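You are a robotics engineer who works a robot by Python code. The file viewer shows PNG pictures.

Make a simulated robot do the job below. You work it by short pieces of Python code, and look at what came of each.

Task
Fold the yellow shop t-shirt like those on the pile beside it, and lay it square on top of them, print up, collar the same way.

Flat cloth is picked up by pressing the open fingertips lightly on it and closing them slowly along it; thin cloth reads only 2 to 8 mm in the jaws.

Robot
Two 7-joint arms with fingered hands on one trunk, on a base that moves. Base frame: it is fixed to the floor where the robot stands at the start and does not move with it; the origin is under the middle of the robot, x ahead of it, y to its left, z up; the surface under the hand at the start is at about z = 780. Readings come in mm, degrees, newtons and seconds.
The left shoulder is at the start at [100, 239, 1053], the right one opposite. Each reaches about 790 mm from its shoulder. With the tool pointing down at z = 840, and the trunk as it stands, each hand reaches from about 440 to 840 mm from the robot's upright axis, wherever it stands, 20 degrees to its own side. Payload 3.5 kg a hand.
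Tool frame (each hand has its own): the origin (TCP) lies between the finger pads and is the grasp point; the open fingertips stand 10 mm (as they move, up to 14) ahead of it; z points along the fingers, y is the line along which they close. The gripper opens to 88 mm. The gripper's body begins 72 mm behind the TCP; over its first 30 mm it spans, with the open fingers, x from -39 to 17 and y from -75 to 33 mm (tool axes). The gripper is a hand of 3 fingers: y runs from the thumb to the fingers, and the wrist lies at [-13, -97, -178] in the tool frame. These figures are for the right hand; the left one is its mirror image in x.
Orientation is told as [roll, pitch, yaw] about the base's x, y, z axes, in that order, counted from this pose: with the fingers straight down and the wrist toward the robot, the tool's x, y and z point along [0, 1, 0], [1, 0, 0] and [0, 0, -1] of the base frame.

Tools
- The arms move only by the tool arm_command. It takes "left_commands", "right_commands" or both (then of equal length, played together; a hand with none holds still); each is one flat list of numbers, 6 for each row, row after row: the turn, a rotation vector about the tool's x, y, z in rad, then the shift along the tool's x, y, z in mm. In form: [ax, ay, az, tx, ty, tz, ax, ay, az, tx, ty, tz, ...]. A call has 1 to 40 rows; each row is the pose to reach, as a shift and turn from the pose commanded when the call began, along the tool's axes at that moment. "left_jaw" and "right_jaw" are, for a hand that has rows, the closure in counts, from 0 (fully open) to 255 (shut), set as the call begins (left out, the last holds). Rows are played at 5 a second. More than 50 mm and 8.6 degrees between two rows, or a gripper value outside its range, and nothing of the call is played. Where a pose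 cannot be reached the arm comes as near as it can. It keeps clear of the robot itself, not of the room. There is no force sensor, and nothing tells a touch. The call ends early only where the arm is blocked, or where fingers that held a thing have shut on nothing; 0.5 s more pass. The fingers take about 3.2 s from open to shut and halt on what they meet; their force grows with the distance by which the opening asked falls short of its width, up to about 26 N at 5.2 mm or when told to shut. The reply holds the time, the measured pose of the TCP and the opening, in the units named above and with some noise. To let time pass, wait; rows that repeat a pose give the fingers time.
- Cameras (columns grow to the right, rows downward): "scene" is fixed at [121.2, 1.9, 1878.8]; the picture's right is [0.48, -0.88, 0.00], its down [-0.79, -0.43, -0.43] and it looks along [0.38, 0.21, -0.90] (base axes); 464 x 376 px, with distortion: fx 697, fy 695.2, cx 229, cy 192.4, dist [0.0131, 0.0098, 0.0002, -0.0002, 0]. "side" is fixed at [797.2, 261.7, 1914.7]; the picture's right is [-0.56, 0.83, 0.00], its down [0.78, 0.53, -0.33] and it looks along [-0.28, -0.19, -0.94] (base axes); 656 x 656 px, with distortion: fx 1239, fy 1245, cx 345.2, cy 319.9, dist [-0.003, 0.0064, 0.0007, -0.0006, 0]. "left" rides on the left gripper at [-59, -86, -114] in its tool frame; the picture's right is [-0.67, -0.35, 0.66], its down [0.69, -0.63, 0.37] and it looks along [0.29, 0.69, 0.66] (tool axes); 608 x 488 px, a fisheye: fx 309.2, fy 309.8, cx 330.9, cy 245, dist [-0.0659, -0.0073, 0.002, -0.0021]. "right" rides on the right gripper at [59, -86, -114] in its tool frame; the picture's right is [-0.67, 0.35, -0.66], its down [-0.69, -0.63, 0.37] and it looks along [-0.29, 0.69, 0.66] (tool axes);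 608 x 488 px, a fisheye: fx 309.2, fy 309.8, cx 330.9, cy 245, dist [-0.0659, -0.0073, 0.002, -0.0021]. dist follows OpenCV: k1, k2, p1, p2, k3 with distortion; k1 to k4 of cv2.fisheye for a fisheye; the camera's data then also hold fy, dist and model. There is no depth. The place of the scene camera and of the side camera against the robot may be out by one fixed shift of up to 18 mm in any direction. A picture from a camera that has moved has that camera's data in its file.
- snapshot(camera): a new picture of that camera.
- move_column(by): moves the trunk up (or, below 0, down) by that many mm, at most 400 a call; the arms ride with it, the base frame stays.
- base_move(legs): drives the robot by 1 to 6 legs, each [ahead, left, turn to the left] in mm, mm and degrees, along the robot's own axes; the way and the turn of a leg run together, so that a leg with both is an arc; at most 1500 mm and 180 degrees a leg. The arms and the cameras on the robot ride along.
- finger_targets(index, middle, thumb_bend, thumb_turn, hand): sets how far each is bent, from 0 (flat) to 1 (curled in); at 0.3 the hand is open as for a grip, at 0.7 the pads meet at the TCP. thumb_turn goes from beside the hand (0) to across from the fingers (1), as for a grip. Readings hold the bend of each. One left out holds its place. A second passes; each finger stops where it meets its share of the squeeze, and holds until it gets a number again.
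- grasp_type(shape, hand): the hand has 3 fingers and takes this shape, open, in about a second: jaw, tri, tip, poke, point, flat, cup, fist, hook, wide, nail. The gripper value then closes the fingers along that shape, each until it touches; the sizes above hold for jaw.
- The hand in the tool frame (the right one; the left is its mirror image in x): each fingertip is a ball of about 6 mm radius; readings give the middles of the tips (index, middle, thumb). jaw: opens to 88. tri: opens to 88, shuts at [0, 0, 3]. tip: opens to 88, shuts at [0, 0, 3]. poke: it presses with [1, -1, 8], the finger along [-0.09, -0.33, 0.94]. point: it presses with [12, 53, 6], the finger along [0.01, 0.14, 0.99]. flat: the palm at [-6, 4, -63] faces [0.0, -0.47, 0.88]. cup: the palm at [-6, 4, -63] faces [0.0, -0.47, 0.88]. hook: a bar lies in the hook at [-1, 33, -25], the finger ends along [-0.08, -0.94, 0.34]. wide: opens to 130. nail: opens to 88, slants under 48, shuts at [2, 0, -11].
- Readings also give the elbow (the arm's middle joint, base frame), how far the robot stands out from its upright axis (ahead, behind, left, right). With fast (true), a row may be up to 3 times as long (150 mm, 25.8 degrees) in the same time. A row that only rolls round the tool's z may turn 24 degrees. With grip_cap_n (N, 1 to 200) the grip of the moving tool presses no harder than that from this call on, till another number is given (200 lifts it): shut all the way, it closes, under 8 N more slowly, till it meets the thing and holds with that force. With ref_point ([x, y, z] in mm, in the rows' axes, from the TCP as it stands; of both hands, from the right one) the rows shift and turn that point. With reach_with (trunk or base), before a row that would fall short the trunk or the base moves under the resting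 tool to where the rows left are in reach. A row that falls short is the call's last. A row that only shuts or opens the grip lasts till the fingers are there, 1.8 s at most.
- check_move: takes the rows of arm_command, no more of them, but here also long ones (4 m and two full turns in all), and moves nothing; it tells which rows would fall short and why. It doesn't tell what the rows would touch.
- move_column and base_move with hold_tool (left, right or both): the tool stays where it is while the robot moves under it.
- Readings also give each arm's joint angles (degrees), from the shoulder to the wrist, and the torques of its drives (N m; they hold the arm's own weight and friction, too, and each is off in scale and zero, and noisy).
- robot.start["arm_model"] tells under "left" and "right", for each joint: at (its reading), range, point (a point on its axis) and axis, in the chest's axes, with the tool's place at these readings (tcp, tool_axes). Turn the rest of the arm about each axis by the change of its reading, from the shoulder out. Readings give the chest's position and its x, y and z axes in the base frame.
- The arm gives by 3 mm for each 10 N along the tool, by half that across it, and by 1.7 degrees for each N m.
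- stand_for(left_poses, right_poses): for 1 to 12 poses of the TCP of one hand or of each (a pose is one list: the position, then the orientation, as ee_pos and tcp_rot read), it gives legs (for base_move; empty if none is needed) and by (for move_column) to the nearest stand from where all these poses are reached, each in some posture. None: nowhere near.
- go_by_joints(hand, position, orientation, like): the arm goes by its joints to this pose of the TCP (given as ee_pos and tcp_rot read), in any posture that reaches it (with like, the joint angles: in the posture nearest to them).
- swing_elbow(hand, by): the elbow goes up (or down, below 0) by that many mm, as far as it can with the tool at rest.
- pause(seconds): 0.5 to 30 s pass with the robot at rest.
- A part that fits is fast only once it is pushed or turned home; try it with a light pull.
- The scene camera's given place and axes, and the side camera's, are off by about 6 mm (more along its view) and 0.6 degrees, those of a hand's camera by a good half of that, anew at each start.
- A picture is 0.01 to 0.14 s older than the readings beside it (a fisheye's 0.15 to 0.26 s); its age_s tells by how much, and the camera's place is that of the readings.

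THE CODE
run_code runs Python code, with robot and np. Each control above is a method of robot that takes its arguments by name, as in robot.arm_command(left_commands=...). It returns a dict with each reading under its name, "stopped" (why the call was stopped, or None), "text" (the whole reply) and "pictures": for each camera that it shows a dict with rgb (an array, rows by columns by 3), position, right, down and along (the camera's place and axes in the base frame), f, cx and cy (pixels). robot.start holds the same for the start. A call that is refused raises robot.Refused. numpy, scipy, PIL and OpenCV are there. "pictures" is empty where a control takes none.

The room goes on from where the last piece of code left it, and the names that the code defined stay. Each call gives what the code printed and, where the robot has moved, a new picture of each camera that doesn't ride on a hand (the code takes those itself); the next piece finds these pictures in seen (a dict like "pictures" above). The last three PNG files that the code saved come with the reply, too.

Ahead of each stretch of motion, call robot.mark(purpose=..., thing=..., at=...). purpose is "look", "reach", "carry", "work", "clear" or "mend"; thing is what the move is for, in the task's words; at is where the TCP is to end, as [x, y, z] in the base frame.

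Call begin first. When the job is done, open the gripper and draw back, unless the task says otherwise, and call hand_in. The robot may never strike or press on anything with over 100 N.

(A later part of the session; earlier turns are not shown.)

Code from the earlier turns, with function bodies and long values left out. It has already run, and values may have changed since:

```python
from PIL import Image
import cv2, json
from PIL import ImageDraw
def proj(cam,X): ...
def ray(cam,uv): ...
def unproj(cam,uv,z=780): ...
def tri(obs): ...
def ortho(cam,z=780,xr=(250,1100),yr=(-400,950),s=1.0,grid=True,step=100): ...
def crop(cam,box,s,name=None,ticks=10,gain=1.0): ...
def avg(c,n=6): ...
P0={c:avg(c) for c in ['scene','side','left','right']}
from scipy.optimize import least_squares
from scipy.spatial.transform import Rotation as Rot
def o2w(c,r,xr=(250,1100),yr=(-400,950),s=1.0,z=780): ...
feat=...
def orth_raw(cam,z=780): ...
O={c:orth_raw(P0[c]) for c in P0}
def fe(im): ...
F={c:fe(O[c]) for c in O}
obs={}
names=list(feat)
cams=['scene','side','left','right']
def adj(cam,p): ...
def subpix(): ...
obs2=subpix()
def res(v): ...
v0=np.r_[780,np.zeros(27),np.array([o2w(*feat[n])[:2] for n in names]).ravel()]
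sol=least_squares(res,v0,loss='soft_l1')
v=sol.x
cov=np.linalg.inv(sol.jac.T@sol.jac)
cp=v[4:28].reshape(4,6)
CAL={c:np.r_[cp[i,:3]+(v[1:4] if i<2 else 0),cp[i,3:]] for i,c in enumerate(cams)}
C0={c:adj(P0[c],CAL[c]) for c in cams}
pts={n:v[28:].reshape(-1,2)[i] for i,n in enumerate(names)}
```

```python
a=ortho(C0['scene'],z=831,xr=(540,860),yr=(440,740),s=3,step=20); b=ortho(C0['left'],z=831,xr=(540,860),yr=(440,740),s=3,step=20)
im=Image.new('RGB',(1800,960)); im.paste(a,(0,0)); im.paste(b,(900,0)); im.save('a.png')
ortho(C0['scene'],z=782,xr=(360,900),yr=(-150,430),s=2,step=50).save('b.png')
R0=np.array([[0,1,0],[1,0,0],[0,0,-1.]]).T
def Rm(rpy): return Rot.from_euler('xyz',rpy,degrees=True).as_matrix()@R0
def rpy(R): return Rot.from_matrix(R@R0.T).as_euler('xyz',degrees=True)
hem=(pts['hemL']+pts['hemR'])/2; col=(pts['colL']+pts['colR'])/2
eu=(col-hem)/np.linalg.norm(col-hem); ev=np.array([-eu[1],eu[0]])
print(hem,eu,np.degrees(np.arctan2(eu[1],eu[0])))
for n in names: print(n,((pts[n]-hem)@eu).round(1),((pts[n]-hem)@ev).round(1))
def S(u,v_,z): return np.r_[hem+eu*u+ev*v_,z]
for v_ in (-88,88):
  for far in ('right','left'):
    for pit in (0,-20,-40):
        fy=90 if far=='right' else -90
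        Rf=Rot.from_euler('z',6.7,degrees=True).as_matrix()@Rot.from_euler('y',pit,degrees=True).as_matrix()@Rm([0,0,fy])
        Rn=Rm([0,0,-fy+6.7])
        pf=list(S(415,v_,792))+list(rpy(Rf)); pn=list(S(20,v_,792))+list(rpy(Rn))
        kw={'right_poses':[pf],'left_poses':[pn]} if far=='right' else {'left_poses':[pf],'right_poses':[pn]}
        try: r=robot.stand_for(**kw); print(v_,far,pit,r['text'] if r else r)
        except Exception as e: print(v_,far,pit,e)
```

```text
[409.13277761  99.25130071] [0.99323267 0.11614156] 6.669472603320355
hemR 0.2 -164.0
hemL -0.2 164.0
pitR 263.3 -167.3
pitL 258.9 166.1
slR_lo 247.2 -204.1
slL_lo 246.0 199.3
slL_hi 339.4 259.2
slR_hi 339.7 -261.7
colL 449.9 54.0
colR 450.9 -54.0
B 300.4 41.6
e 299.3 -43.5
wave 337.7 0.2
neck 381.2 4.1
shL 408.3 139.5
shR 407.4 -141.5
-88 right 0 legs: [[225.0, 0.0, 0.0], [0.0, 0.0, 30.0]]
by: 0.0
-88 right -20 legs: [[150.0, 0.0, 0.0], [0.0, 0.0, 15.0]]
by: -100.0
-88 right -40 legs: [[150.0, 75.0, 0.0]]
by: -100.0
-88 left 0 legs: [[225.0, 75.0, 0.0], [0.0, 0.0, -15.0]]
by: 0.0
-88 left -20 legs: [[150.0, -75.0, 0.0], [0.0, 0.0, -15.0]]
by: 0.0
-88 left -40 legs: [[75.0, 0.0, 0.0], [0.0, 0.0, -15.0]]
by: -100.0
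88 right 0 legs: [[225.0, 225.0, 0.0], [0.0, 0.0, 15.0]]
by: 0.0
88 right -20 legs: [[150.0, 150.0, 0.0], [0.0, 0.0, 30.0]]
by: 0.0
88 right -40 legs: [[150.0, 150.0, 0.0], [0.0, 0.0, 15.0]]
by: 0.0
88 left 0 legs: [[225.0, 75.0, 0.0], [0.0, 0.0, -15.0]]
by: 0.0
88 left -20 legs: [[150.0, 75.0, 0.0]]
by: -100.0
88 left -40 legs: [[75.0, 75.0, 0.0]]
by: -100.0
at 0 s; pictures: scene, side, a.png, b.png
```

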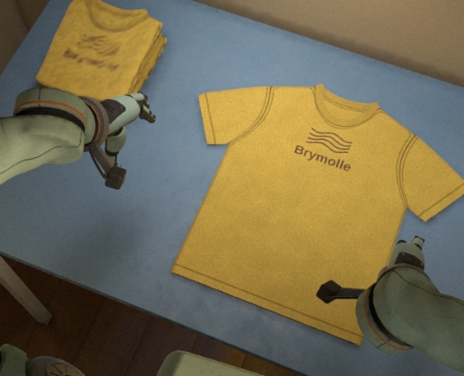

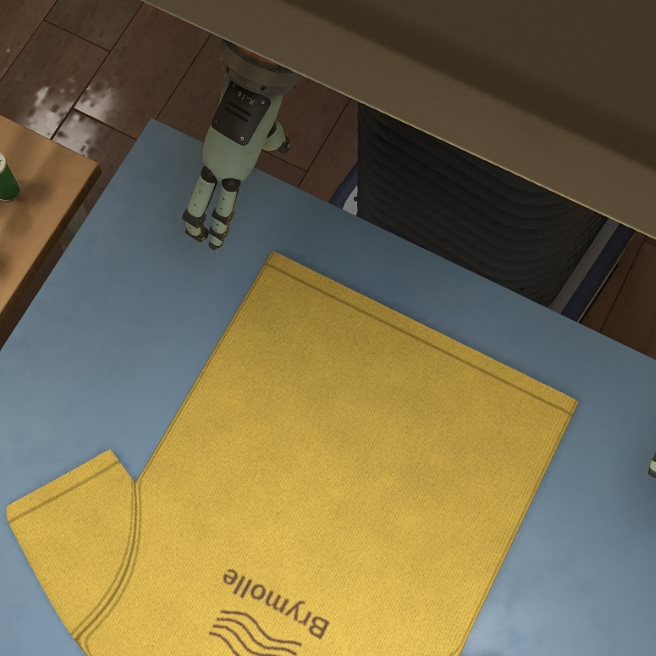

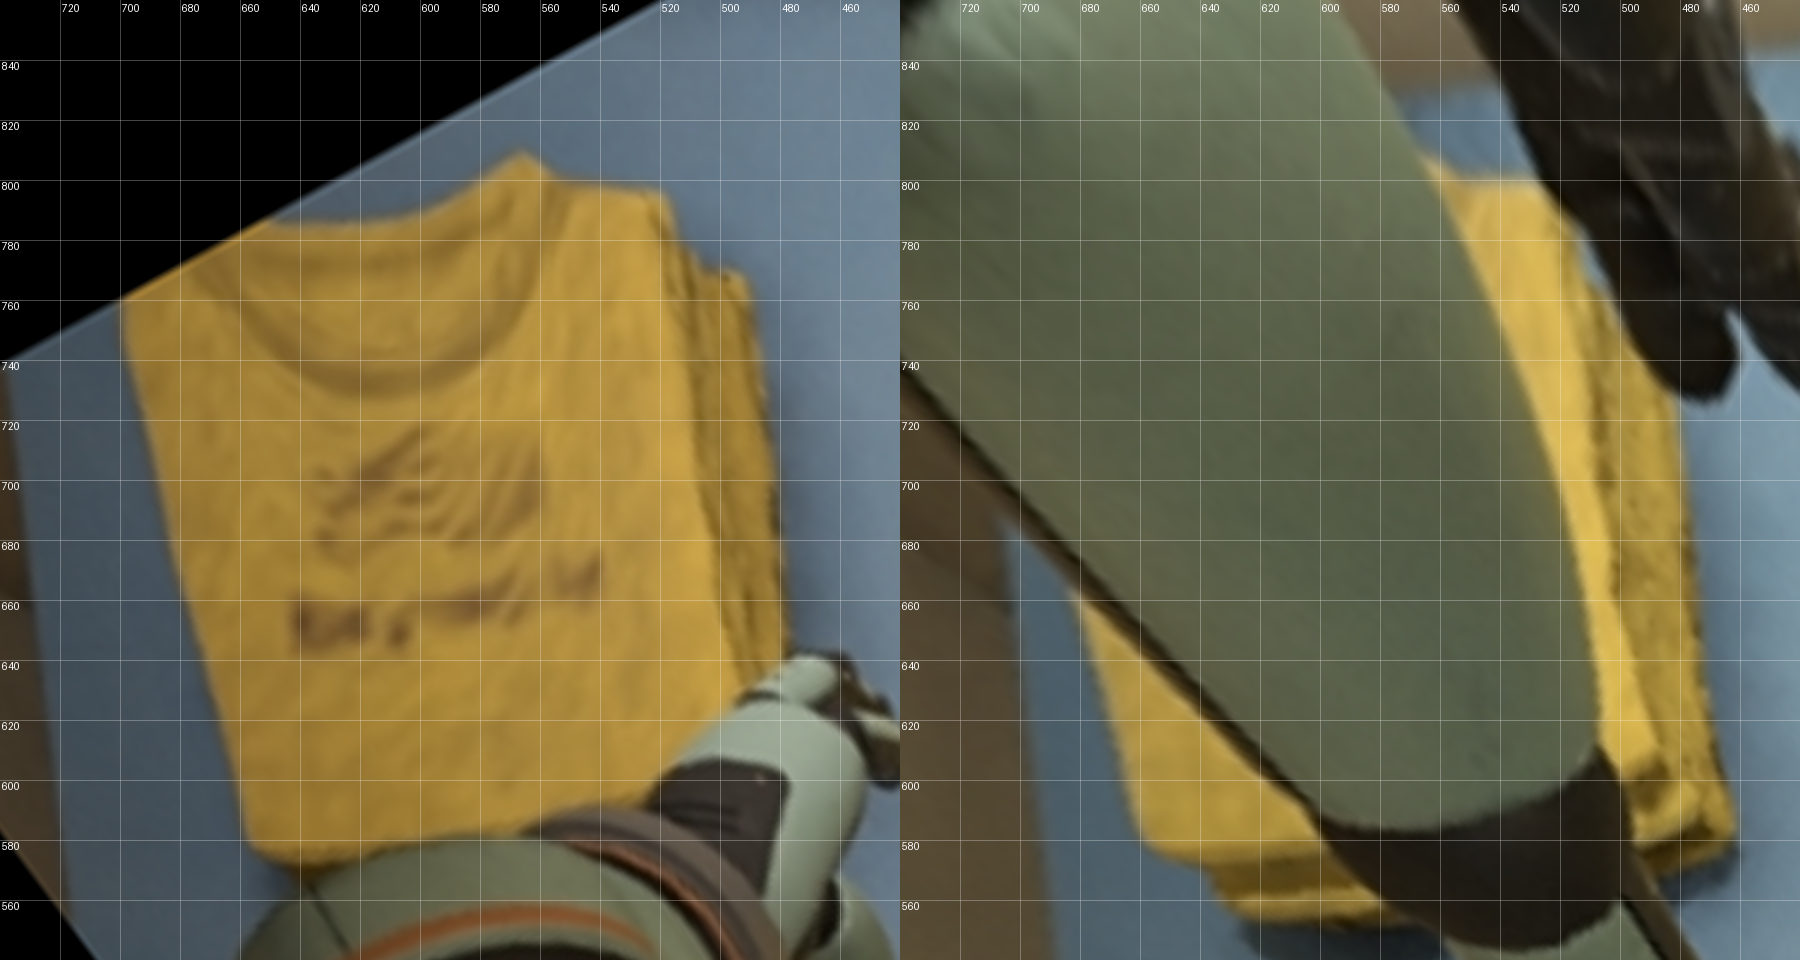

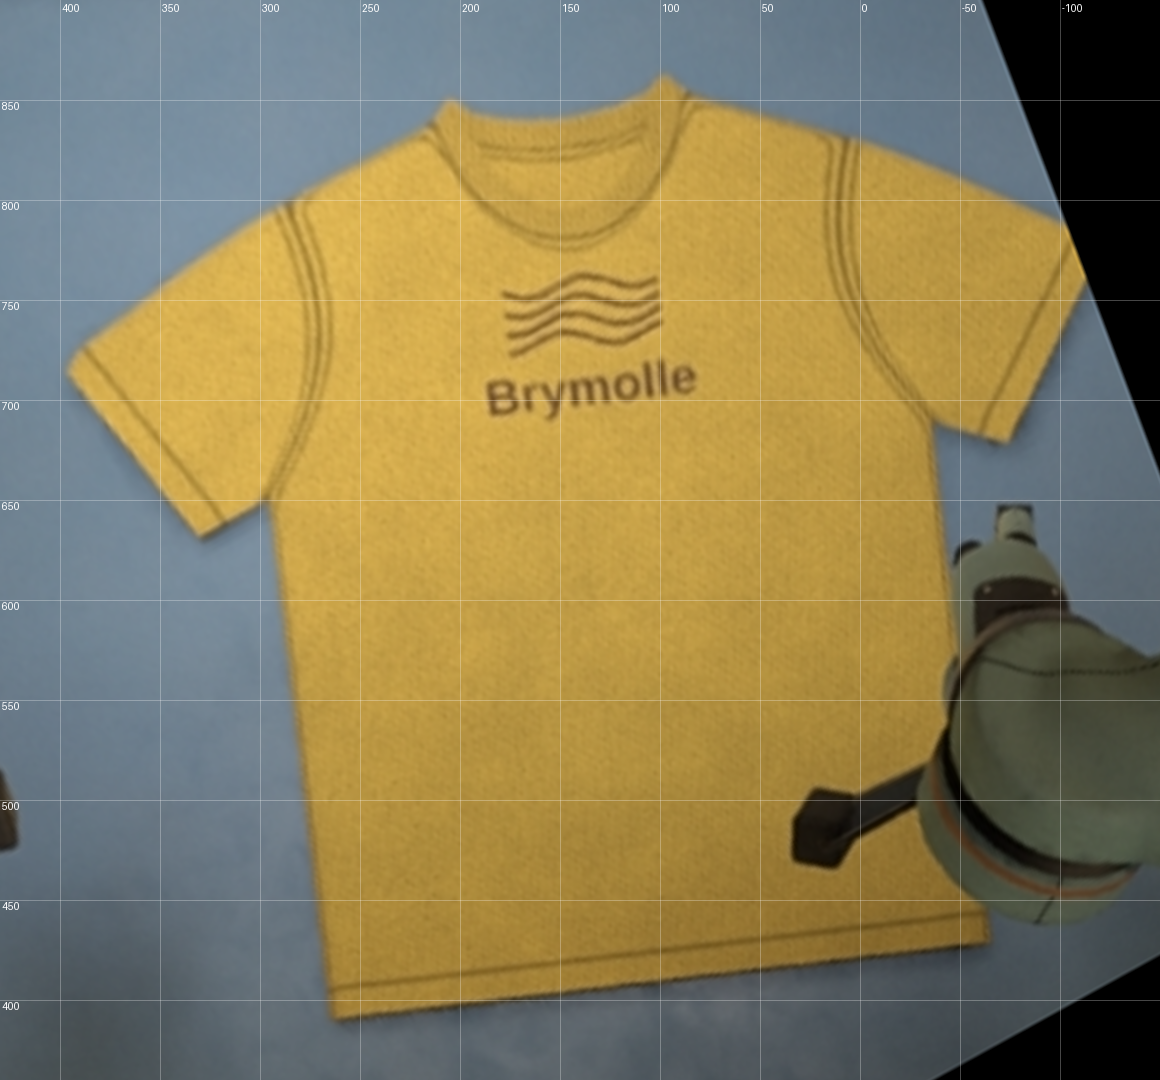

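```python
ANG=np.degrees(np.arctan2(eu[1],eu[0]))
def Rx(a): return Rot.from_euler('x',a,degrees=True).as_matrix()
def Ry(a): return Rot.from_euler('y',a,degrees=True).as_matrix()
def Rz(a): return Rot.from_euler('z',a,degrees=True).as_matrix()
def RS(yaw,pitch=0,roll=0,ang=None):
    # pitch>0: fingers point away from the robot; roll>0: fingers point to the left (wrist leans right)
    return Rz(ANG if ang is None else ang)@Rx(roll)@Ry(-pitch)@Rz(yaw)@R0
def pose(p,R): return [float(x) for x in list(p)+list(rpy(R))]
path=[(-88,792),(0,885),(88,985),(88,792),(-88,985)]
for far in ('left','right'):
  for pit in (20,30,40):
    for uf,un in ((410,25),):
        fy=90 if far=='right' else -90
        pf=[pose(S(uf,v_,z),RS(fy,pit)) for v_,z in path]; pn=[pose(S(un,v_,z),RS(-fy,0)) for v_,z in path]
        kw={'right_poses':pf,'left_poses':pn} if far=='right' else {'left_poses':pf,'right_poses':pn}
        r=robot.stand_for(**kw); print(far,pit,r['text'].replace('\n',' ') if r else r)
```

```text
left 20 legs: [[150.0, 0.0, 0.0], [0.0, 0.0, -15.0]] by: 0.0
left 30 legs: [[150.0, 0.0, 0.0], [0.0, 0.0, -15.0]] by: 0.0
left 40 legs: [[150.0, 0.0, 0.0], [0.0, 0.0, -15.0]] by: 0.0
right 20 legs: [[225.0, 0.0, 0.0], [0.0, 0.0, 30.0]] by: 0.0
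right 30 legs: [[225.0, 0.0, 0.0], [0.0, 0.0, 30.0]] by: 0.0
right 40 legs: [[225.0, 0.0, 0.0], [0.0, 0.0, 30.0]] by: 0.0
at 0 s; pictures: scene, side
```

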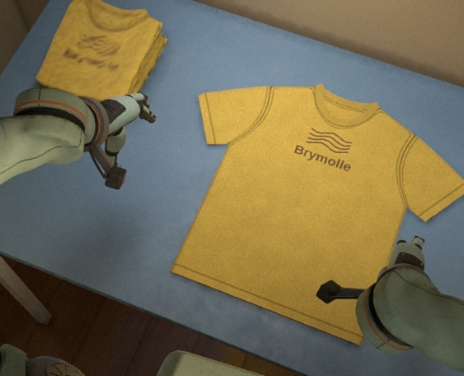

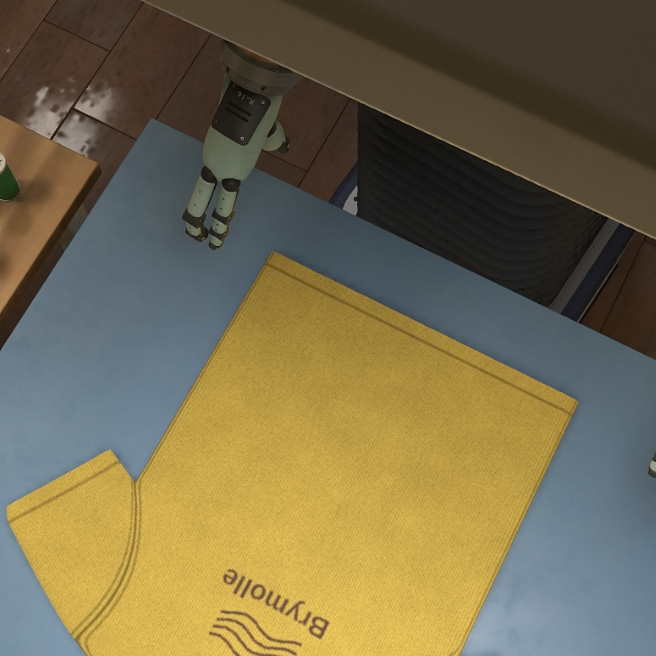

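```python
from scipy.spatial.transform import Slerp
last=robot.start
CMD={h:(np.array(last[h+'_ee_pos'],float),Rm(last[h+'_tcp_rot'])) for h in ('left','right')}
def rel(c,p,R):
    return list(Rot.from_matrix(c[1].T@R).as_rotvec())+list(c[1].T@(np.asarray(p)-c[0]))
def rows_of(h,poses,c=None):
    c=c or CMD[h]; return [float(x) for p,R in poses for x in rel(c,p,R)]
def virt(p,R,b):
    # pose as seen if the base stood at b=(x,y,heading) instead of the origin
    Q=Rz(-b[2]); return Q@(p-np.array([b[0],b[1],0])),Q@R
AM=robot.start['arm_model']
for h in AM:
    pt=np.array(AM[h]['point']); print(h,np.linalg.norm(pt[3]-pt[1]),np.linalg.norm(pt[5]-pt[3]))
path=[(-88,830),(-88,792),(0,885),(88,985),(-88,800),(88,830),(88,792),(-110,985),(88,800)]
def chk(b,pit=30,uf=410,un=25,verbose=False):
    L=[virt(S(uf,v_,z),RS(-90,pit),b) for v_,z in path]; Rr=[virt(S(un,v_,z),RS(90,0),b) for v_,z in path]
    r=robot.check_move(left_commands=rows_of('left',L),right_commands=rows_of('right',Rr))
    return r['text']
for b in [(50,0,0),(75,0,-10),(100,0,-10),(100,50,0),(100,50,-10)]:
    try: print(b,chk(b),'\n')
    except Exception as e: print(b,e)
```

```text
left 302.52652776244264 287.3701097887531
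right 302.4565753955433 287.3174724934075
(50, 0, 0) left hand would fall short: row 2, 5, 8 (row 2: the arm is stretched; short by 19.0 mm and 0.0 degrees; another posture of the arm reaches the last pose; with reach_with the robot looks for a place from which the rows are in reach)
right hand would fall short: row 4, 6, 7, 9 (row 4: the arm would meet the robot's body; short by 10.0 mm and 0.0 degrees; another posture of the arm reaches the last pose; with reach_with the robot looks for a place from which the rows are in reach)
left fingertips at the last pose, as now bent (base frame): [[757.0, 185.0, 798.0], [770.0, 185.0, 804.0], [749.0, 284.0, 801.0]]
right fingertips at the last pose, as now bent (base frame): [[362.0, 237.0, 800.0], [376.0, 240.0, 799.0], [379.0, 139.0, 800.0]] 

(75, 0, -10) right hand would fall short: row 4, 6, 7, 8, 9 (row 4: the arm would meet the robot's body; short by 87.0 mm and 0.0 degrees; another posture of the arm reaches the last pose; with reach_with the robot looks for a place from which the rows are in reach)
left fingertips at the last pose, as now bent (base frame): [[689.0, 309.0, 798.0], [701.0, 312.0, 804.0], [664.0, 405.0, 801.0]]
right fingertips at the last pose, as now bent (base frame): [[291.0, 292.0, 800.0], [304.0, 297.0, 799.0], [324.0, 199.0, 800.0]] 

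(100, 0, -10) right hand would fall short: row 4, 6, 7, 8, 9 (row 4: the arm would meet the robot's body; short by 100.0 mm and 0.0 degrees; another posture of the arm reaches the last pose; with reach_with the robot looks for a place from which the rows are in reach)
left fingertips at the last pose, as now bent (base frame): [[664.0, 305.0, 798.0], [676.0, 308.0, 804.0], [639.0, 401.0, 801.0]]
right fingertips at the last pose, as now bent (base frame): [[266.0, 288.0, 800.0], [279.0, 293.0, 799.0], [300.0, 194.0, 800.0]] 

(100, 50, 0) every row is in reach
left fingertips at the last pose, as now bent (base frame): [[707.0, 135.0, 797.0], [720.0, 135.0, 804.0], [699.0, 234.0, 801.0]]
right fingertips at the last pose, as now bent (base frame): [[312.0, 187.0, 800.0], [326.0, 190.0, 799.0], [329.0, 89.0, 800.0]] 

(100, 50, -10) right hand would fall short: row 4, 6, 7, 9 (row 4: the arm would meet the robot's body; short by 44.0 mm and 0.0 degrees; another posture of the arm reaches the last pose; with reach_with the robot looks for a place from which the rows are in reach)
left fingertips at the last pose, as now bent (base frame): [[673.0, 256.0, 797.0], [685.0, 259.0, 804.0], [648.0, 352.0, 801.0]]
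right fingertips at the last pose, as now bent (base frame): [[275.0, 239.0, 799.0], [288.0, 243.0, 798.0], [308.0, 145.0, 800.0]]
at 0 s; pictures: scene, side
```

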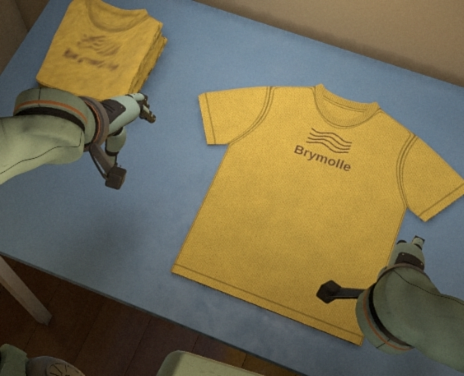

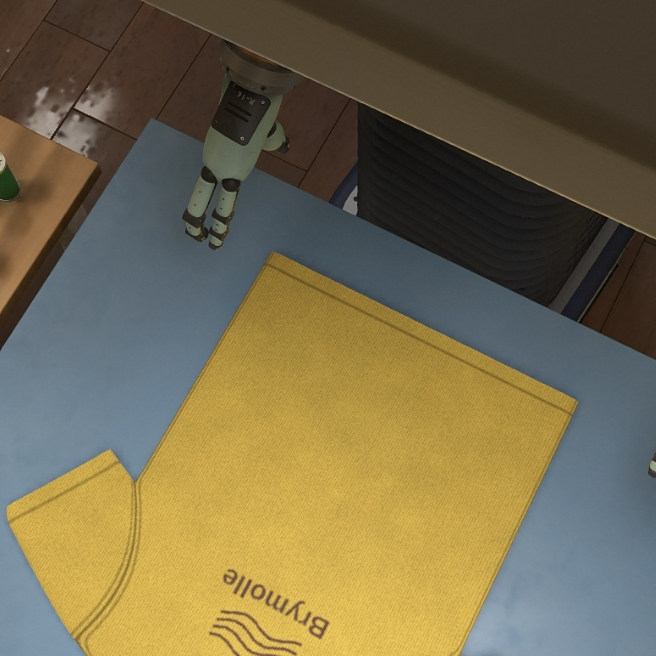

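```python
def short(t): return ' || '.join(l[:120] for l in t.split('\n') if 'fingertips' not in l)
def chk2(b,pit=30,uf=412,un=22,roll=20,npit=0):
    path=[(-90,830,0),(-90,792,0),(0,885,0),(88,990,0),(-90,800,roll),(90,830,0),(90,792,0),(-115,990,0),(90,800,-roll)]
    L=[virt(S(uf,v_,z),RS(-90,pit,max(r,0)+min(r,0)*0.5),b) for v_,z,r in path]; Rr=[virt(S(un,v_,z),RS(90,npit,r),b) for v_,z,r in path]
    return short(robot.check_move(left_commands=rows_of('left',L),right_commands=rows_of('right',Rr))['text'])
for b in [(80,60,0),(100,60,0),(100,80,0),(120,80,0),(100,60,6.7),(120,70,6.7),(120,100,0)]:
    for pit in (20,30):
        print(b,pit,chk2(b,pit))
```

```text
(80, 60, 0) 20 left hand would fall short: row 1, 2, 5, 6, 8, 9 (row 1: the arm is stretched; short by 11.0 mm and 2.0 degrees; another || right hand would fall short: row 9 (row 9: the arm would meet the robot's body; short by 58.0 mm and 5.0 degrees; anothe
(80, 60, 0) 30 left hand would fall short: row 5 (row 5: the arm is stretched; short by 20.0 mm and 2.0 degrees; another posture of the || right hand would fall short: row 9 (row 9: the arm would meet the robot's body; short by 58.0 mm and 5.0 degrees; anothe
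(100, 60, 0) 20 left hand would fall short: row 5, 8 (row 5: the arm is stretched; short by 37.0 mm and 3.0 degrees; another posture of  || right hand would fall short: row 8, 9 (row 8: joint 1, 3, 5 at its end (1 is at the shoulder); short by 13.0 mm and 0.0 
(100, 60, 0) 30 right hand would fall short: row 8, 9 (row 8: joint 1, 3, 5 at its end (1 is at the shoulder); short by 13.0 mm and 0.0 
(100, 80, 0) 20 left hand would fall short: row 5, 8 (row 5: the arm is stretched; short by 50.0 mm and 5.0 degrees; another posture of  || right hand would fall short: row 8, 9 (row 8: joint 1, 3, 5 at its end (1 is at the shoulder); short by 29.0 mm and 0.0 
(100, 80, 0) 30 right hand would fall short: row 8, 9 (row 8: joint 1, 3, 5 at its end (1 is at the shoulder); short by 29.0 mm and 0.0 
(120, 80, 0) 20 left hand would fall short: row 5 (row 5: the arm is stretched; short by 11.0 mm and 1.0 degrees; another posture of the || right hand would fall short: row 8, 9 (row 8: joint 1, 3, 5 at its end (1 is at the shoulder); short by 37.0 mm and 0.0 
(120, 80, 0) 30 right hand would fall short: row 8, 9 (row 8: joint 1, 3, 5 at its end (1 is at the shoulder); short by 37.0 mm and 0.0 
(100, 60, 6.7) 20 left hand would fall short: row 1, 2, 3, 5, 6, 8, 9 (row 1: the arm is stretched; short by 22.0 mm and 4.0 degrees; anot || right hand would fall short: row 8, 9 (row 8: joint 3, 5 at its end (1 is at the shoulder); short by 61.0 mm and 0.0 deg
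(100, 60, 6.7) 30 left hand would fall short: row 5, 8 (row 5: the arm is stretched; short by 43.0 mm and 3.0 degrees; another posture of  || right hand would fall short: row 8, 9 (row 8: joint 3, 5 at its end (1 is at the shoulder); short by 61.0 mm and 0.0 deg
(120, 70, 6.7) 20 left hand would fall short: row 1, 2, 5, 6, 8 (row 1: the arm is stretched; short by 4.0 mm and 1.0 degrees; another pos || right hand would fall short: row 1, 5, 8, 9 (row 1: joint 3, 4, 5 at its end (1 is at the shoulder); short by 98.0 mm an
(120, 70, 6.7) 30 left hand would fall short: row 5 (row 5: the arm is stretched; short by 11.0 mm and 1.0 degrees; another posture of the || right hand would fall short: row 1, 5, 8, 9 (row 1: joint 3, 4, 5 at its end (1 is at the shoulder); short by 98.0 mm an
(120, 100, 0) 20 left hand would fall short: row 5 (row 5: the arm is stretched; short by 26.0 mm and 2.0 degrees; another posture of the || right hand would fall short: row 8, 9 (row 8: joint 1, 3, 5 at its end (1 is at the shoulder); short by 57.0 mm and 0.0 
(120, 100, 0) 30 right hand would fall short: row 8, 9 (row 8: joint 1, 3, 5 at its end (1 is at the shoulder); short by 57.0 mm and 0.0
at 0 s; pictures: scene, side
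```

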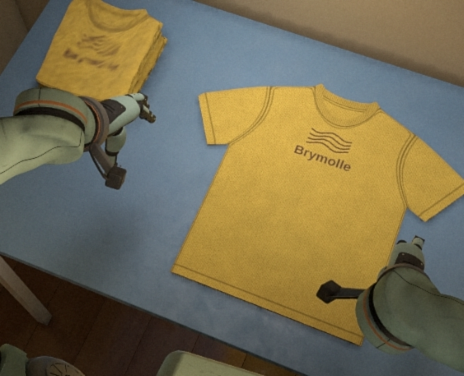

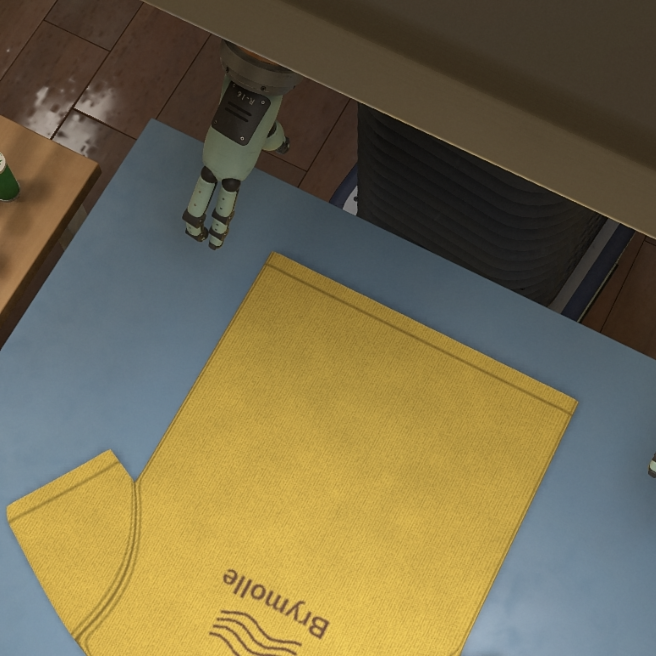

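```python
def chk2(b,pit=30,uf=412,un=22,roll=15,npit=0):
    path=[(-90,830,0),(-90,792,0),(0,885,0),(88,990,0),(-90,800,roll),(90,830,0),(90,792,0),(-115,990,0),(90,800,-roll)]
    L=[virt(S(uf,v_,z),RS(-90,pit,r*0.7),b) for v_,z,r in path]; Rr=[virt(S(un,v_,z),RS(90,npit,r),b) for v_,z,r in path]
    return short(robot.check_move(left_commands=rows_of('left',L),right_commands=rows_of('right',Rr))['text'])
for b in [(90,50,0),(100,60,0),(110,60,0),(110,80,0),(120,70,3)]:
    for npit in (-15,-30):
        print(b,npit,chk2(b,30,npit=npit))
```

```text
(90, 50, 0) -15 right hand would fall short: row 9 (row 9: the arm would meet the robot's body; short by 55.0 mm and 3.0 degrees; anothe
(90, 50, 0) -30 right hand would fall short: row 1, 2, 3, 4, 5, 6, 7, 8, 9 (row 1: joint 7 at its end (1 is at the shoulder); short by 7
(100, 60, 0) -15 right hand would fall short: row 9 (row 9: the arm would meet the robot's body; short by 46.0 mm and 3.0 degrees; anothe
(100, 60, 0) -30 right hand would fall short: row 1, 2, 3, 4, 5, 6, 7, 8, 9 (row 1: joint 7 at its end (1 is at the shoulder); short by 7
(110, 60, 0) -15 right hand would fall short: row 9 (row 9: the arm would meet the robot's body; short by 45.0 mm and 2.0 degrees; anothe
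(110, 60, 0) -30 right hand would fall short: row 1, 2, 3, 4, 5, 6, 7, 8, 9 (row 1: joint 7 at its end (1 is at the shoulder); short by 7
(110, 80, 0) -15 right hand would fall short: row 9 (row 9: the arm would meet the robot's body; short by 23.0 mm and 1.0 degrees; anothe
(110, 80, 0) -30 right hand would fall short: row 1, 2, 3, 4, 5, 6, 7, 8, 9 (row 1: joint 7 at its end (1 is at the shoulder); short by 7
(120, 70, 3) -15 right hand would fall short: row 8, 9 (row 8: joint 3, 5 at its end (1 is at the shoulder); short by 8.0 mm and 0.0 degr
(120, 70, 3) -30 right hand would fall short: row 1, 2, 3, 4, 5, 6, 7, 8, 9 (row 1: joint 7 at its end (1 is at the shoulder); short by 7
at 0 s; pictures: scene, side
```

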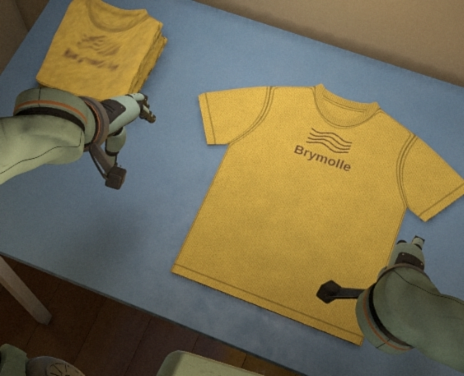

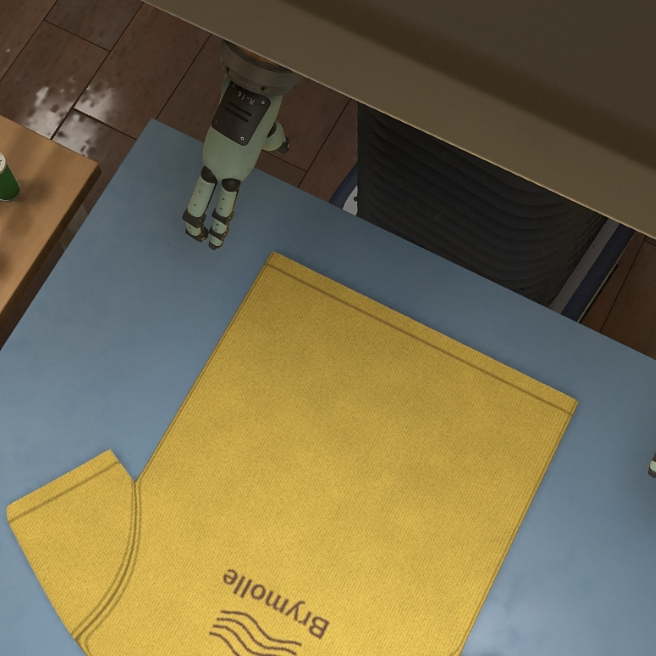

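```python
for z in (680,740,790):
    for x in (260,200,150):
        Rr=[(np.array([400,-40,900.]),RS(90,-10,0,0)),(np.array([x,-20,z]),RS(90,-15,0,0))]
        r=robot.check_move(right_commands=rows_of('right',Rr)); print(z,x,short(r['text']))
print(r.keys())
crop(P0['right'],(20,300,220,488),5,'a.png',gain=2.5)
crop(P0['scene'],(0,300,330,376),4,'b.png',gain=1.5)
```

```text
680 260 right hand would fall short: row 1, 2 (row 1: joint 7 at its end (1 is at the shoulder); short by 33.0 mm and 25.0 degre
680 200 right hand would fall short: row 1, 2 (row 1: joint 7 at its end (1 is at the shoulder); short by 33.0 mm and 25.0 degre
680 150 right hand would fall short: row 1, 2 (row 1: joint 7 at its end (1 is at the shoulder); short by 33.0 mm and 25.0 degre
740 260 right hand would fall short: row 1, 2 (row 1: joint 7 at its end (1 is at the shoulder); short by 33.0 mm and 25.0 degre
740 200 right hand would fall short: row 1, 2 (row 1: joint 7 at its end (1 is at the shoulder); short by 33.0 mm and 25.0 degre
740 150 right hand would fall short: row 1, 2 (row 1: joint 7 at its end (1 is at the shoulder); short by 33.0 mm and 25.0 degre
790 260 right hand would fall short: row 1, 2 (row 1: joint 7 at its end (1 is at the shoulder); short by 33.0 mm and 25.0 degre
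790 200 right hand would fall short: row 1, 2 (row 1: joint 7 at its end (1 is at the shoulder); short by 33.0 mm and 25.0 degre
790 150 right hand would fall short: row 1, 2 (row 1: joint 7 at its end (1 is at the shoulder); short by 33.0 mm and 25.0 degre
dict_keys(['stopped', 'text', 'right hand would fall short', 'right fingertips at the last pose, as now bent (base frame)', 'pictures'])
at 0 s; pictures: scene, side, a.png, b.png
```

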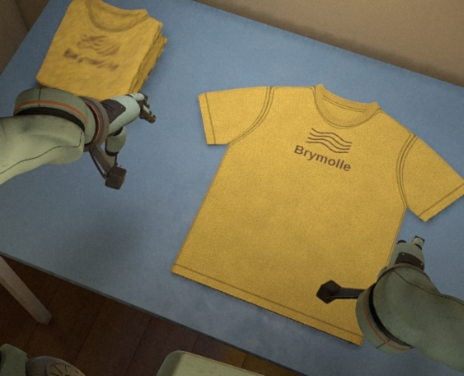

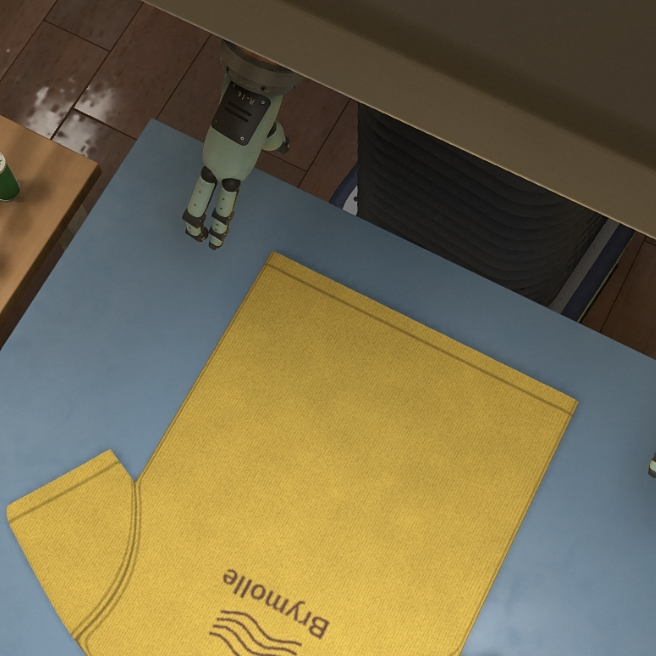

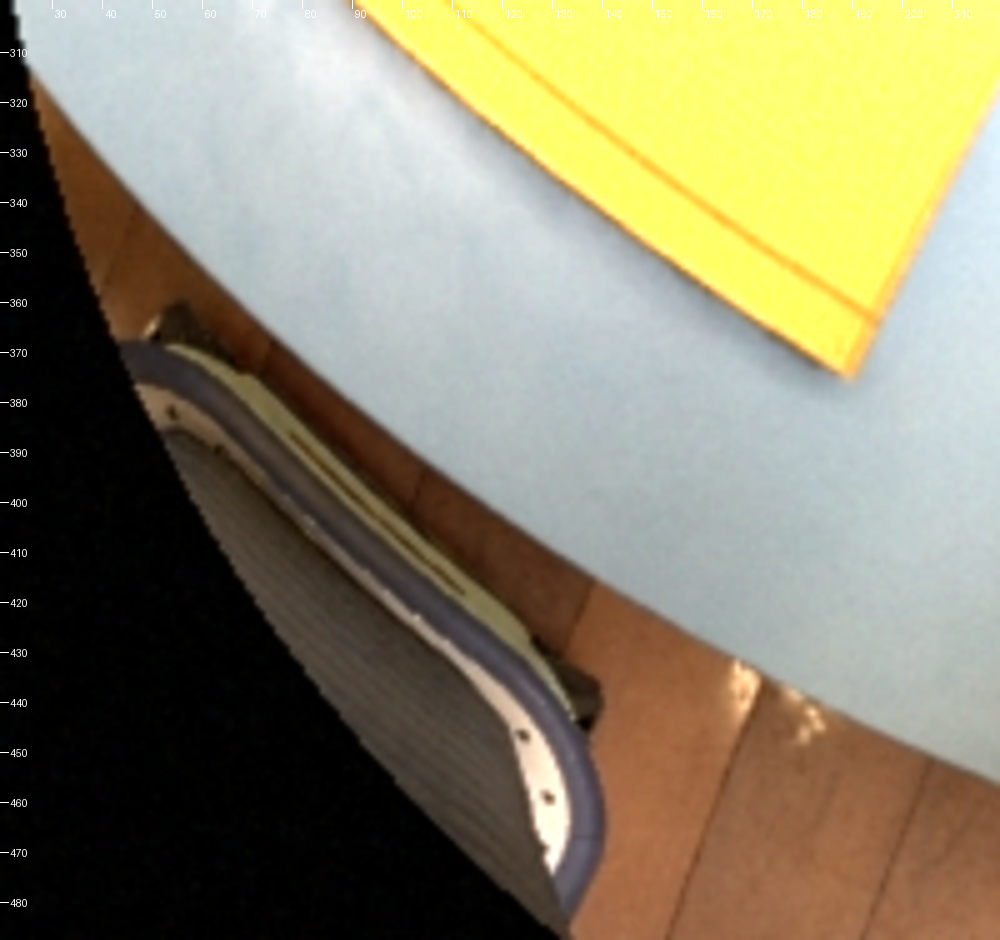

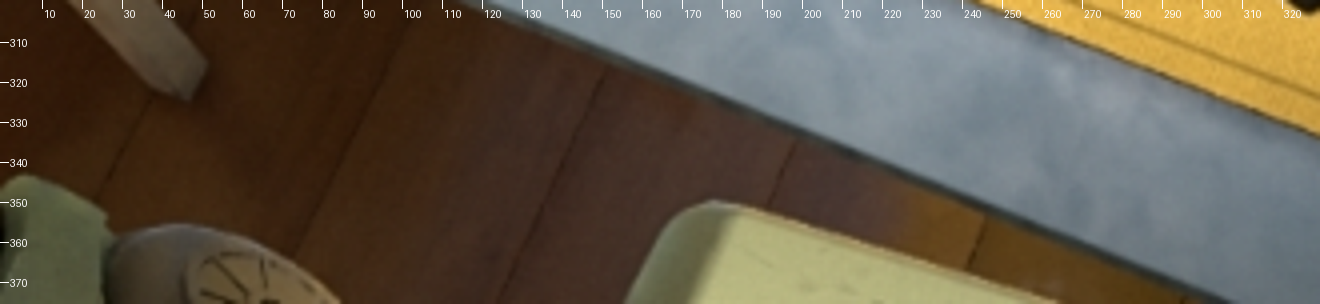

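```python
from scipy.interpolate import PchipInterpolator
LOG=[]
def sync(r):
    global last
    last=r
    for h in ('left','right'): CMD[h]=(np.array(r[h+'_ee_pos'],float),Rm(r[h+'_tcp_rot']))
def toS(p): p=np.asarray(p); return np.array([(p[:2]-hem)@eu,(p[:2]-hem)@ev,p[2]])
def tips(r,h):
    R=Rm(r[h+'_tcp_rot']); return np.array(r[h+'_ee_pos'])+np.array(r[h+'_fingertips'])@R.T
def show(r):
    print('t',r['t'],'stopped',r['stopped'],'base',r['robot x, y, heading'],'chest',r['chest position'])
    for h in ('left','right'):
        print(h,'pos',r[h+'_ee_pos'],'S',toS(r[h+'_ee_pos']).round(1),'err',(np.array(r[h+'_ee_pos'])-CMD[h][0]).round(1),'rot',r[h+'_tcp_rot'],'w',r[h+'_grip_width'],'elbow',r[h+'_elbow'])
        print('   q',r[h+'_joint angles'],'tau',r[h+'_joint torques']); print('   tips',r[h+'_fingertips'],'z',tips(r,h)[:,2].round(1),'bend',r[h+'_bend'])
def spline(c,wps,n,ease=True):
    # wps: list of (p,R,time share); smooth path from c through them in n rows
    ts=np.r_[0,np.cumsum([w[2] for w in wps])]; ts=ts/ts[-1]
    Pp=np.array([c[0]]+[w[0] for w in wps]); Rs=Rot.from_matrix(np.array([c[1]]+[w[1] for w in wps]))
    s=np.arange(1,n+1)/n
    if ease: s=0.45*s+0.55*(s*s*(3-2*s))
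    s=np.clip(s,0,1)
    f=PchipInterpolator(ts,Pp,axis=0); sl=Slerp(ts,Rs)
    return [(f(x),sl(x).as_matrix()) for x in s]
def steps(c,ps):
    a=[c]+list(ps)
    return round(max(np.linalg.norm(a[i+1][0]-a[i][0]) for i in range(len(ps))),1),round(max(np.degrees(Rot.from_matrix(a[i][1].T@a[i+1][1]).magnitude()) for i in range(len(ps))),1)
def kwrows(L,Rr):
    kw={}
    if L: kw['left_commands']=rows_of('left',L)
    if Rr: kw['right_commands']=rows_of('right',Rr)
    return kw
def check(L=None,Rr=None):
    print('steps',L and steps(CMD['left'],L),Rr and steps(CMD['right'],Rr))
    t=robot.check_move(**kwrows(L,Rr))['text']; t='\n'.join(l for l in t.split('\n') if 'fingertips' not in l); print(t); return 'every row is in reach' in t
def play(L=None,Rr=None,lj=None,rj=None,quiet=False,**k):
    global last
    kw=kwrows(L,Rr); kw.update(k)
    if lj is not None: kw['left_jaw']=int(lj)
    if rj is not None: kw['right_jaw']=int(rj)
    r=robot.arm_command(**kw); last=r; LOG.append(r)
    if L: CMD['left']=L[-1]
    if Rr: CMD['right']=Rr[-1]
    if not quiet: show(r)
    if r['stopped']: print('STOPPED',r['text'])
    return r
robot.mark(purpose='reach',thing='yellow t-shirt, left fold line at shoulder and hem',at=[float(x) for x in S(412,90,815)])
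r=robot.base_move(legs=[[100,65,0]]); sync(r); show(r)
L=spline(CMD['left'],[(S(395,100,900),RS(-80,27),3),(S(412,90,815),RS(-90,30),1.3)],17)
Rr=spline(CMD['right'],[(S(35,60,880),RS(78,-8),3),(S(22,90,815),RS(90,-10),1.3)],17)
check(L,Rr)
```

```text
t 1.8 stopped None base [97.6, 65.1, -0.2] chest [147.8, 65.5, 1060.2]
left pos [545.5, 402.7, 1063.2] S [ 170.7  285.6 1063.2] err [0. 0. 0.] rot [-0.2, 0.1, 0.0] w 87.6 elbow [191.0, 549.0, 1229.0]
   q [46.3, 127.2, -12.1, 123.1, 127.1, -68.8, 57.8] tau [4.06, 8.46, 4.01, -2.33, -0.3, 0.25, 0.14]
   tips [[-5.2, 49.2, 2.0], [9.2, 50.1, 3.5], [0.8, -50.6, 0.4]] z [1061.1 1059.6 1062.9] bend [0.3, 0.3, 0.3, 0.97]
right pos [562.0, 12.5, 998.4] S [ 141.8 -103.9  998.4] err [0. 0. 0.] rot [-0.1, 0.1, 0.0] w 87.6 elbow [440.0, -283.0, 1230.0]
   q [130.6, 57.4, -88.0, 125.4, -129.2, 95.9, -110.5] tau [11.01, 2.71, 4.26, -2.55, -0.43, -0.22, -0.02]
   tips [[5.1, 48.8, 1.8], [-8.4, 50.0, 3.1], [0.0, -50.5, 0.5]] z [996.5 995.2 998. ] bend [0.3, 0.3, 0.3, 0.97]
steps (np.float64(37.2), np.float64(8.3)) (np.float64(24.1), np.float64(9.1))
right hand would fall short: row 15, 16, 17 (row 15: joint 7 at its end (1 is at the shoulder); short by 11.0 mm and 2.0 degrees; another posture of the arm reaches the last pose; with reach_with the robot looks for a place from which the rows are in reach)
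at 2 s; pictures: scene, side
```

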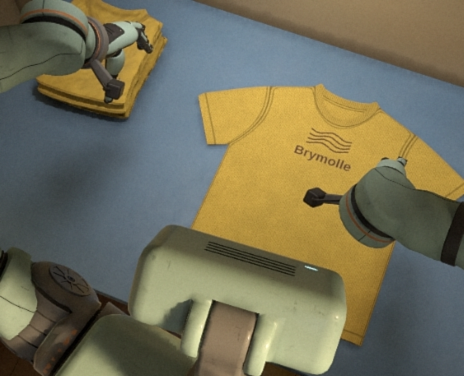

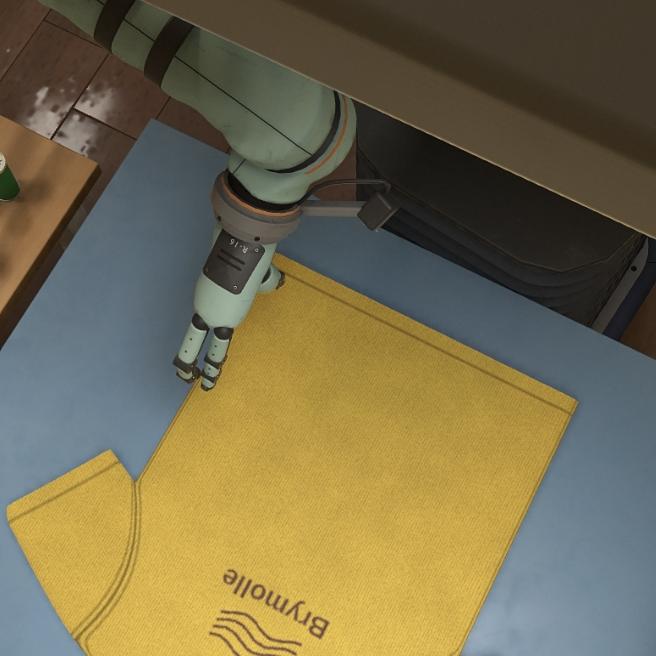

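```python
def fk(h,q,r=None):
    r=r or last; m=AM[h]; R=np.eye(3); t=np.zeros(3); J=[]; PP=[]
    for i in range(7):
        a=np.array(m['axis'][i]); p=np.array(m['point'][i]); PP.append(R@p+t)
        Q=Rot.from_rotvec(a/np.linalg.norm(a)*np.radians(q[i]-m['at'][i])).as_matrix()
        t=R@(p-Q@p)+t; R=R@Q
    Cc=np.array(r['chest axes']).T; cp=np.array(r['chest position'])
    return cp+Cc@(R@np.array(m['tcp'])+t), Cc@R@np.array(m['tool_axes']).T, np.array([cp+Cc@x for x in PP])
print(fk('right',last['right_joint angles'])[:2])
def ik(h,p,R,q0,w=0.02,qref=None,bounded=True):
    rg=np.array(AM[h]['range']); qref=q0 if qref is None else qref
    def f(q):
        a,b,_=fk(h,q); return np.r_[a-p,np.degrees(Rot.from_matrix(b.T@R).as_rotvec())*3,w*(q-qref)]
    s=least_squares(f,np.clip(q0,rg[:,0]+.1,rg[:,1]-.1),bounds=(rg[:,0],rg[:,1]))
    return s.x,np.linalg.norm(s.fun[:6])
rng=np.random.default_rng(0)
def postures(h,p,R,n=40):
    rg=np.array(AM[h]['range']); out=[]
    for i in range(n):
        q,e=ik(h,p,R,rng.uniform(rg[:,0],rg[:,1]),w=0.002)
        if e<1 and all(np.abs(q-o).max()>14 for o in out): out.append(q)
    for q in sorted(out,key=lambda q:(q[5]>0,fk(h,q)[2][3][2])): print('  ',q.round(0),'elbow',fk(h,q)[2][3].round(0))
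for v_,z,npit in [(90,792,-10),(90,792,0),(-90,990,-10),(-90,792,-10)]:
    print(v_,z,npit); postures('right',S(22,v_,z),RS(90,npit))
```

```text
(array([ 558.68800712,   11.65946044, 1001.35745786]), array([[-3.32203617e-04,  1.00004127e+00,  2.15152846e-03],
       [ 1.00000222e+00,  3.56909862e-04,  1.45328119e-05],
       [ 9.73348275e-05,  2.12664469e-03, -9.99946637e-01]]))
90 792 -10
   [  35.  -21.  -27.  105.   90. -149.   25.] elbow [287. -39. 798.]
   [  43.   -8.  -35.  106.   92. -131.   25.] elbow [337. -90. 799.]
   [ 66.  15. -57. 107.  94. -89.  23.] elbow [ 447. -172.  878.]
   [ 82.  24. -72. 108.  96. -66.  21.] elbow [ 489. -187.  957.]
   [ 131.   17. -121.  107. -164.   -7.  -76.] elbow [ 477.  -86. 1184.]
   [ 134.   15. -124.  107. -137.   -9. -100.] elbow [ 470.  -74. 1193.]
   [ 145.    6. -135.  106.  -93.  -26. -125.] elbow [ 430.  -21. 1221.]
   [ 39. -14. -31. 106. 164. 140.  98.] elbow [314. -67. 795.]
   [ 34. -23. -26. 105. 143. 152.  78.] elbow [279. -30. 800.]
   [  51.    2.  -42.  106. -164.  116.  128.] elbow [ 381. -127.  817.]
   [  59.   10.  -50.  107. -149.  101.  141.] elbow [ 419. -155.  846.]
   [  92.   26.  -82.  108. -110.   53.  171.] elbow [ 504. -183. 1006.]
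   [ 132.   17. -122.  107.   18.    8.   95.] elbow [ 476.  -84. 1186.]
   [ 158.  -10. -147.  106.   83.   51.   34.] elbow [ 361.   50. 1224.]
90 792 0
   [  29.  -23.  -31.  111.   76. -144.   13.] elbow [258. -32. 793.]
   [  52.    5.  -47.  113.   83. -111.   23.] elbow [ 385. -140.  818.]
   [ 76.  21. -68. 114.  84. -76.  27.] elbow [ 475. -186.  925.]
   [ 121.   23. -109.  114.   69.  -21.   44.] elbow [ 498. -125. 1144.]
   [ 131.   18. -119.  113.   35.   -9.   81.] elbow [ 476.  -88. 1188.]
   [ 167.  -18. -147.  112.  -52.  -55. -131.] elbow [ 311.   80. 1224.]
   [ 38. -11. -37. 112. 164. 132. 102.] elbow [310. -81. 788.]
   [ 29. -23. -31. 111. 141. 144.  78.] elbow [258. -32. 793.]
   [  59.   11.  -53.  113. -157.   99.  143.] elbow [ 419. -162.  846.]
   [  78.   22.  -70.  114. -137.   72.  167.] elbow [ 482. -187.  940.]
   [ 108.   26.  -98.  114. -120.   36. -164.] elbow [ 510. -158. 1087.]
   [ 123.   22. -111.  114. -123.   18. -141.] elbow [ 495. -118. 1154.]
   [ 132.   18. -119.  113. -149.    9. -104.] elbow [ 476.  -88. 1188.]
   [ 133.   16. -120.  113. -164.    8.  -87.] elbow [ 472.  -81. 1194.]
-90 990 -10
   [  70.   28.  -15.  125.  152. -138.   57.] elbow [ 468. -245.  930.]
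   [  79.   50.  -32.  125.  142. -102.   30.] elbow [ 463. -323. 1015.]
   [107.  69. -70. 127. 147. -67.   1.] elbow [ 429. -358. 1151.]
   [125.  71. -91. 127. 154. -57. -12.] elbow [ 410. -350. 1205.]
   [ 139.   70. -107.  127.  163.  -50.  -25.] elbow [ 394. -334. 1245.]
   [  68.   20.   -9.  125. -155.  160.  116.] elbow [ 464. -208.  908.]
   [  72.   36.  -20.  125. -121.  124.  140.] elbow [ 469. -274.  954.]
   [ 89.  61. -46. 126. -87.  85. 148.] elbow [ 451. -349. 1075.]
   [113.  70. -76. 127. -66.  64. 143.] elbow [ 423. -357. 1168.]
   [-48. 147.  81. 118. -48.  59. 127.] elbow [ 377. -336. 1211.]
   [ 169.   51. -147.  125.    8.   46.   82.] elbow [ 339. -238. 1343.]
-90 792 -10
   [ 79.  59. -77. 126. 110. -55.  -4.] elbow [ 442. -356. 1018.]
   [ 93.  60. -93. 126. 113. -42. -10.] elbow [ 455. -343. 1071.]
   [ 117.   54. -122.  125.  135.  -19.  -38.] elbow [ 470. -291. 1157.]
   [ 129.   45. -136.  125. -160.  -13. -101.] elbow [ 472. -238. 1203.]
   [ 133.   42. -141.  125. -138.  -16. -120.] elbow [ 470. -218. 1215.]
   [ 135.   38. -144.  125. -123.  -20. -132.] elbow [ 468. -198. 1225.]
   [  36.   19.  -21.  124. -164.  137.  101.] elbow [ 334. -241.  791.]
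   [  43.   33.  -31.  124. -140.  112.  122.] elbow [ 365. -299.  835.]
   [  51.   44.  -42.  125. -125.   93.  134.] elbow [ 392. -335.  885.]
   [ 90.  60. -89. 126. -92.  45. 148.] elbow [ 452. -347. 1057.]
   [ 118.   54. -122.  125.  -54.   19.  132.] elbow [ 471. -290. 1158.]
   [ 126.   49. -132.  125.  -14.   13.   98.] elbow [ 472. -257. 1189.]
   [ 137.   35. -147.  124.   54.   23.   31.] elbow [ 466. -183. 1231.]
at 2 s; pictures: none, as the robot has not moved
```

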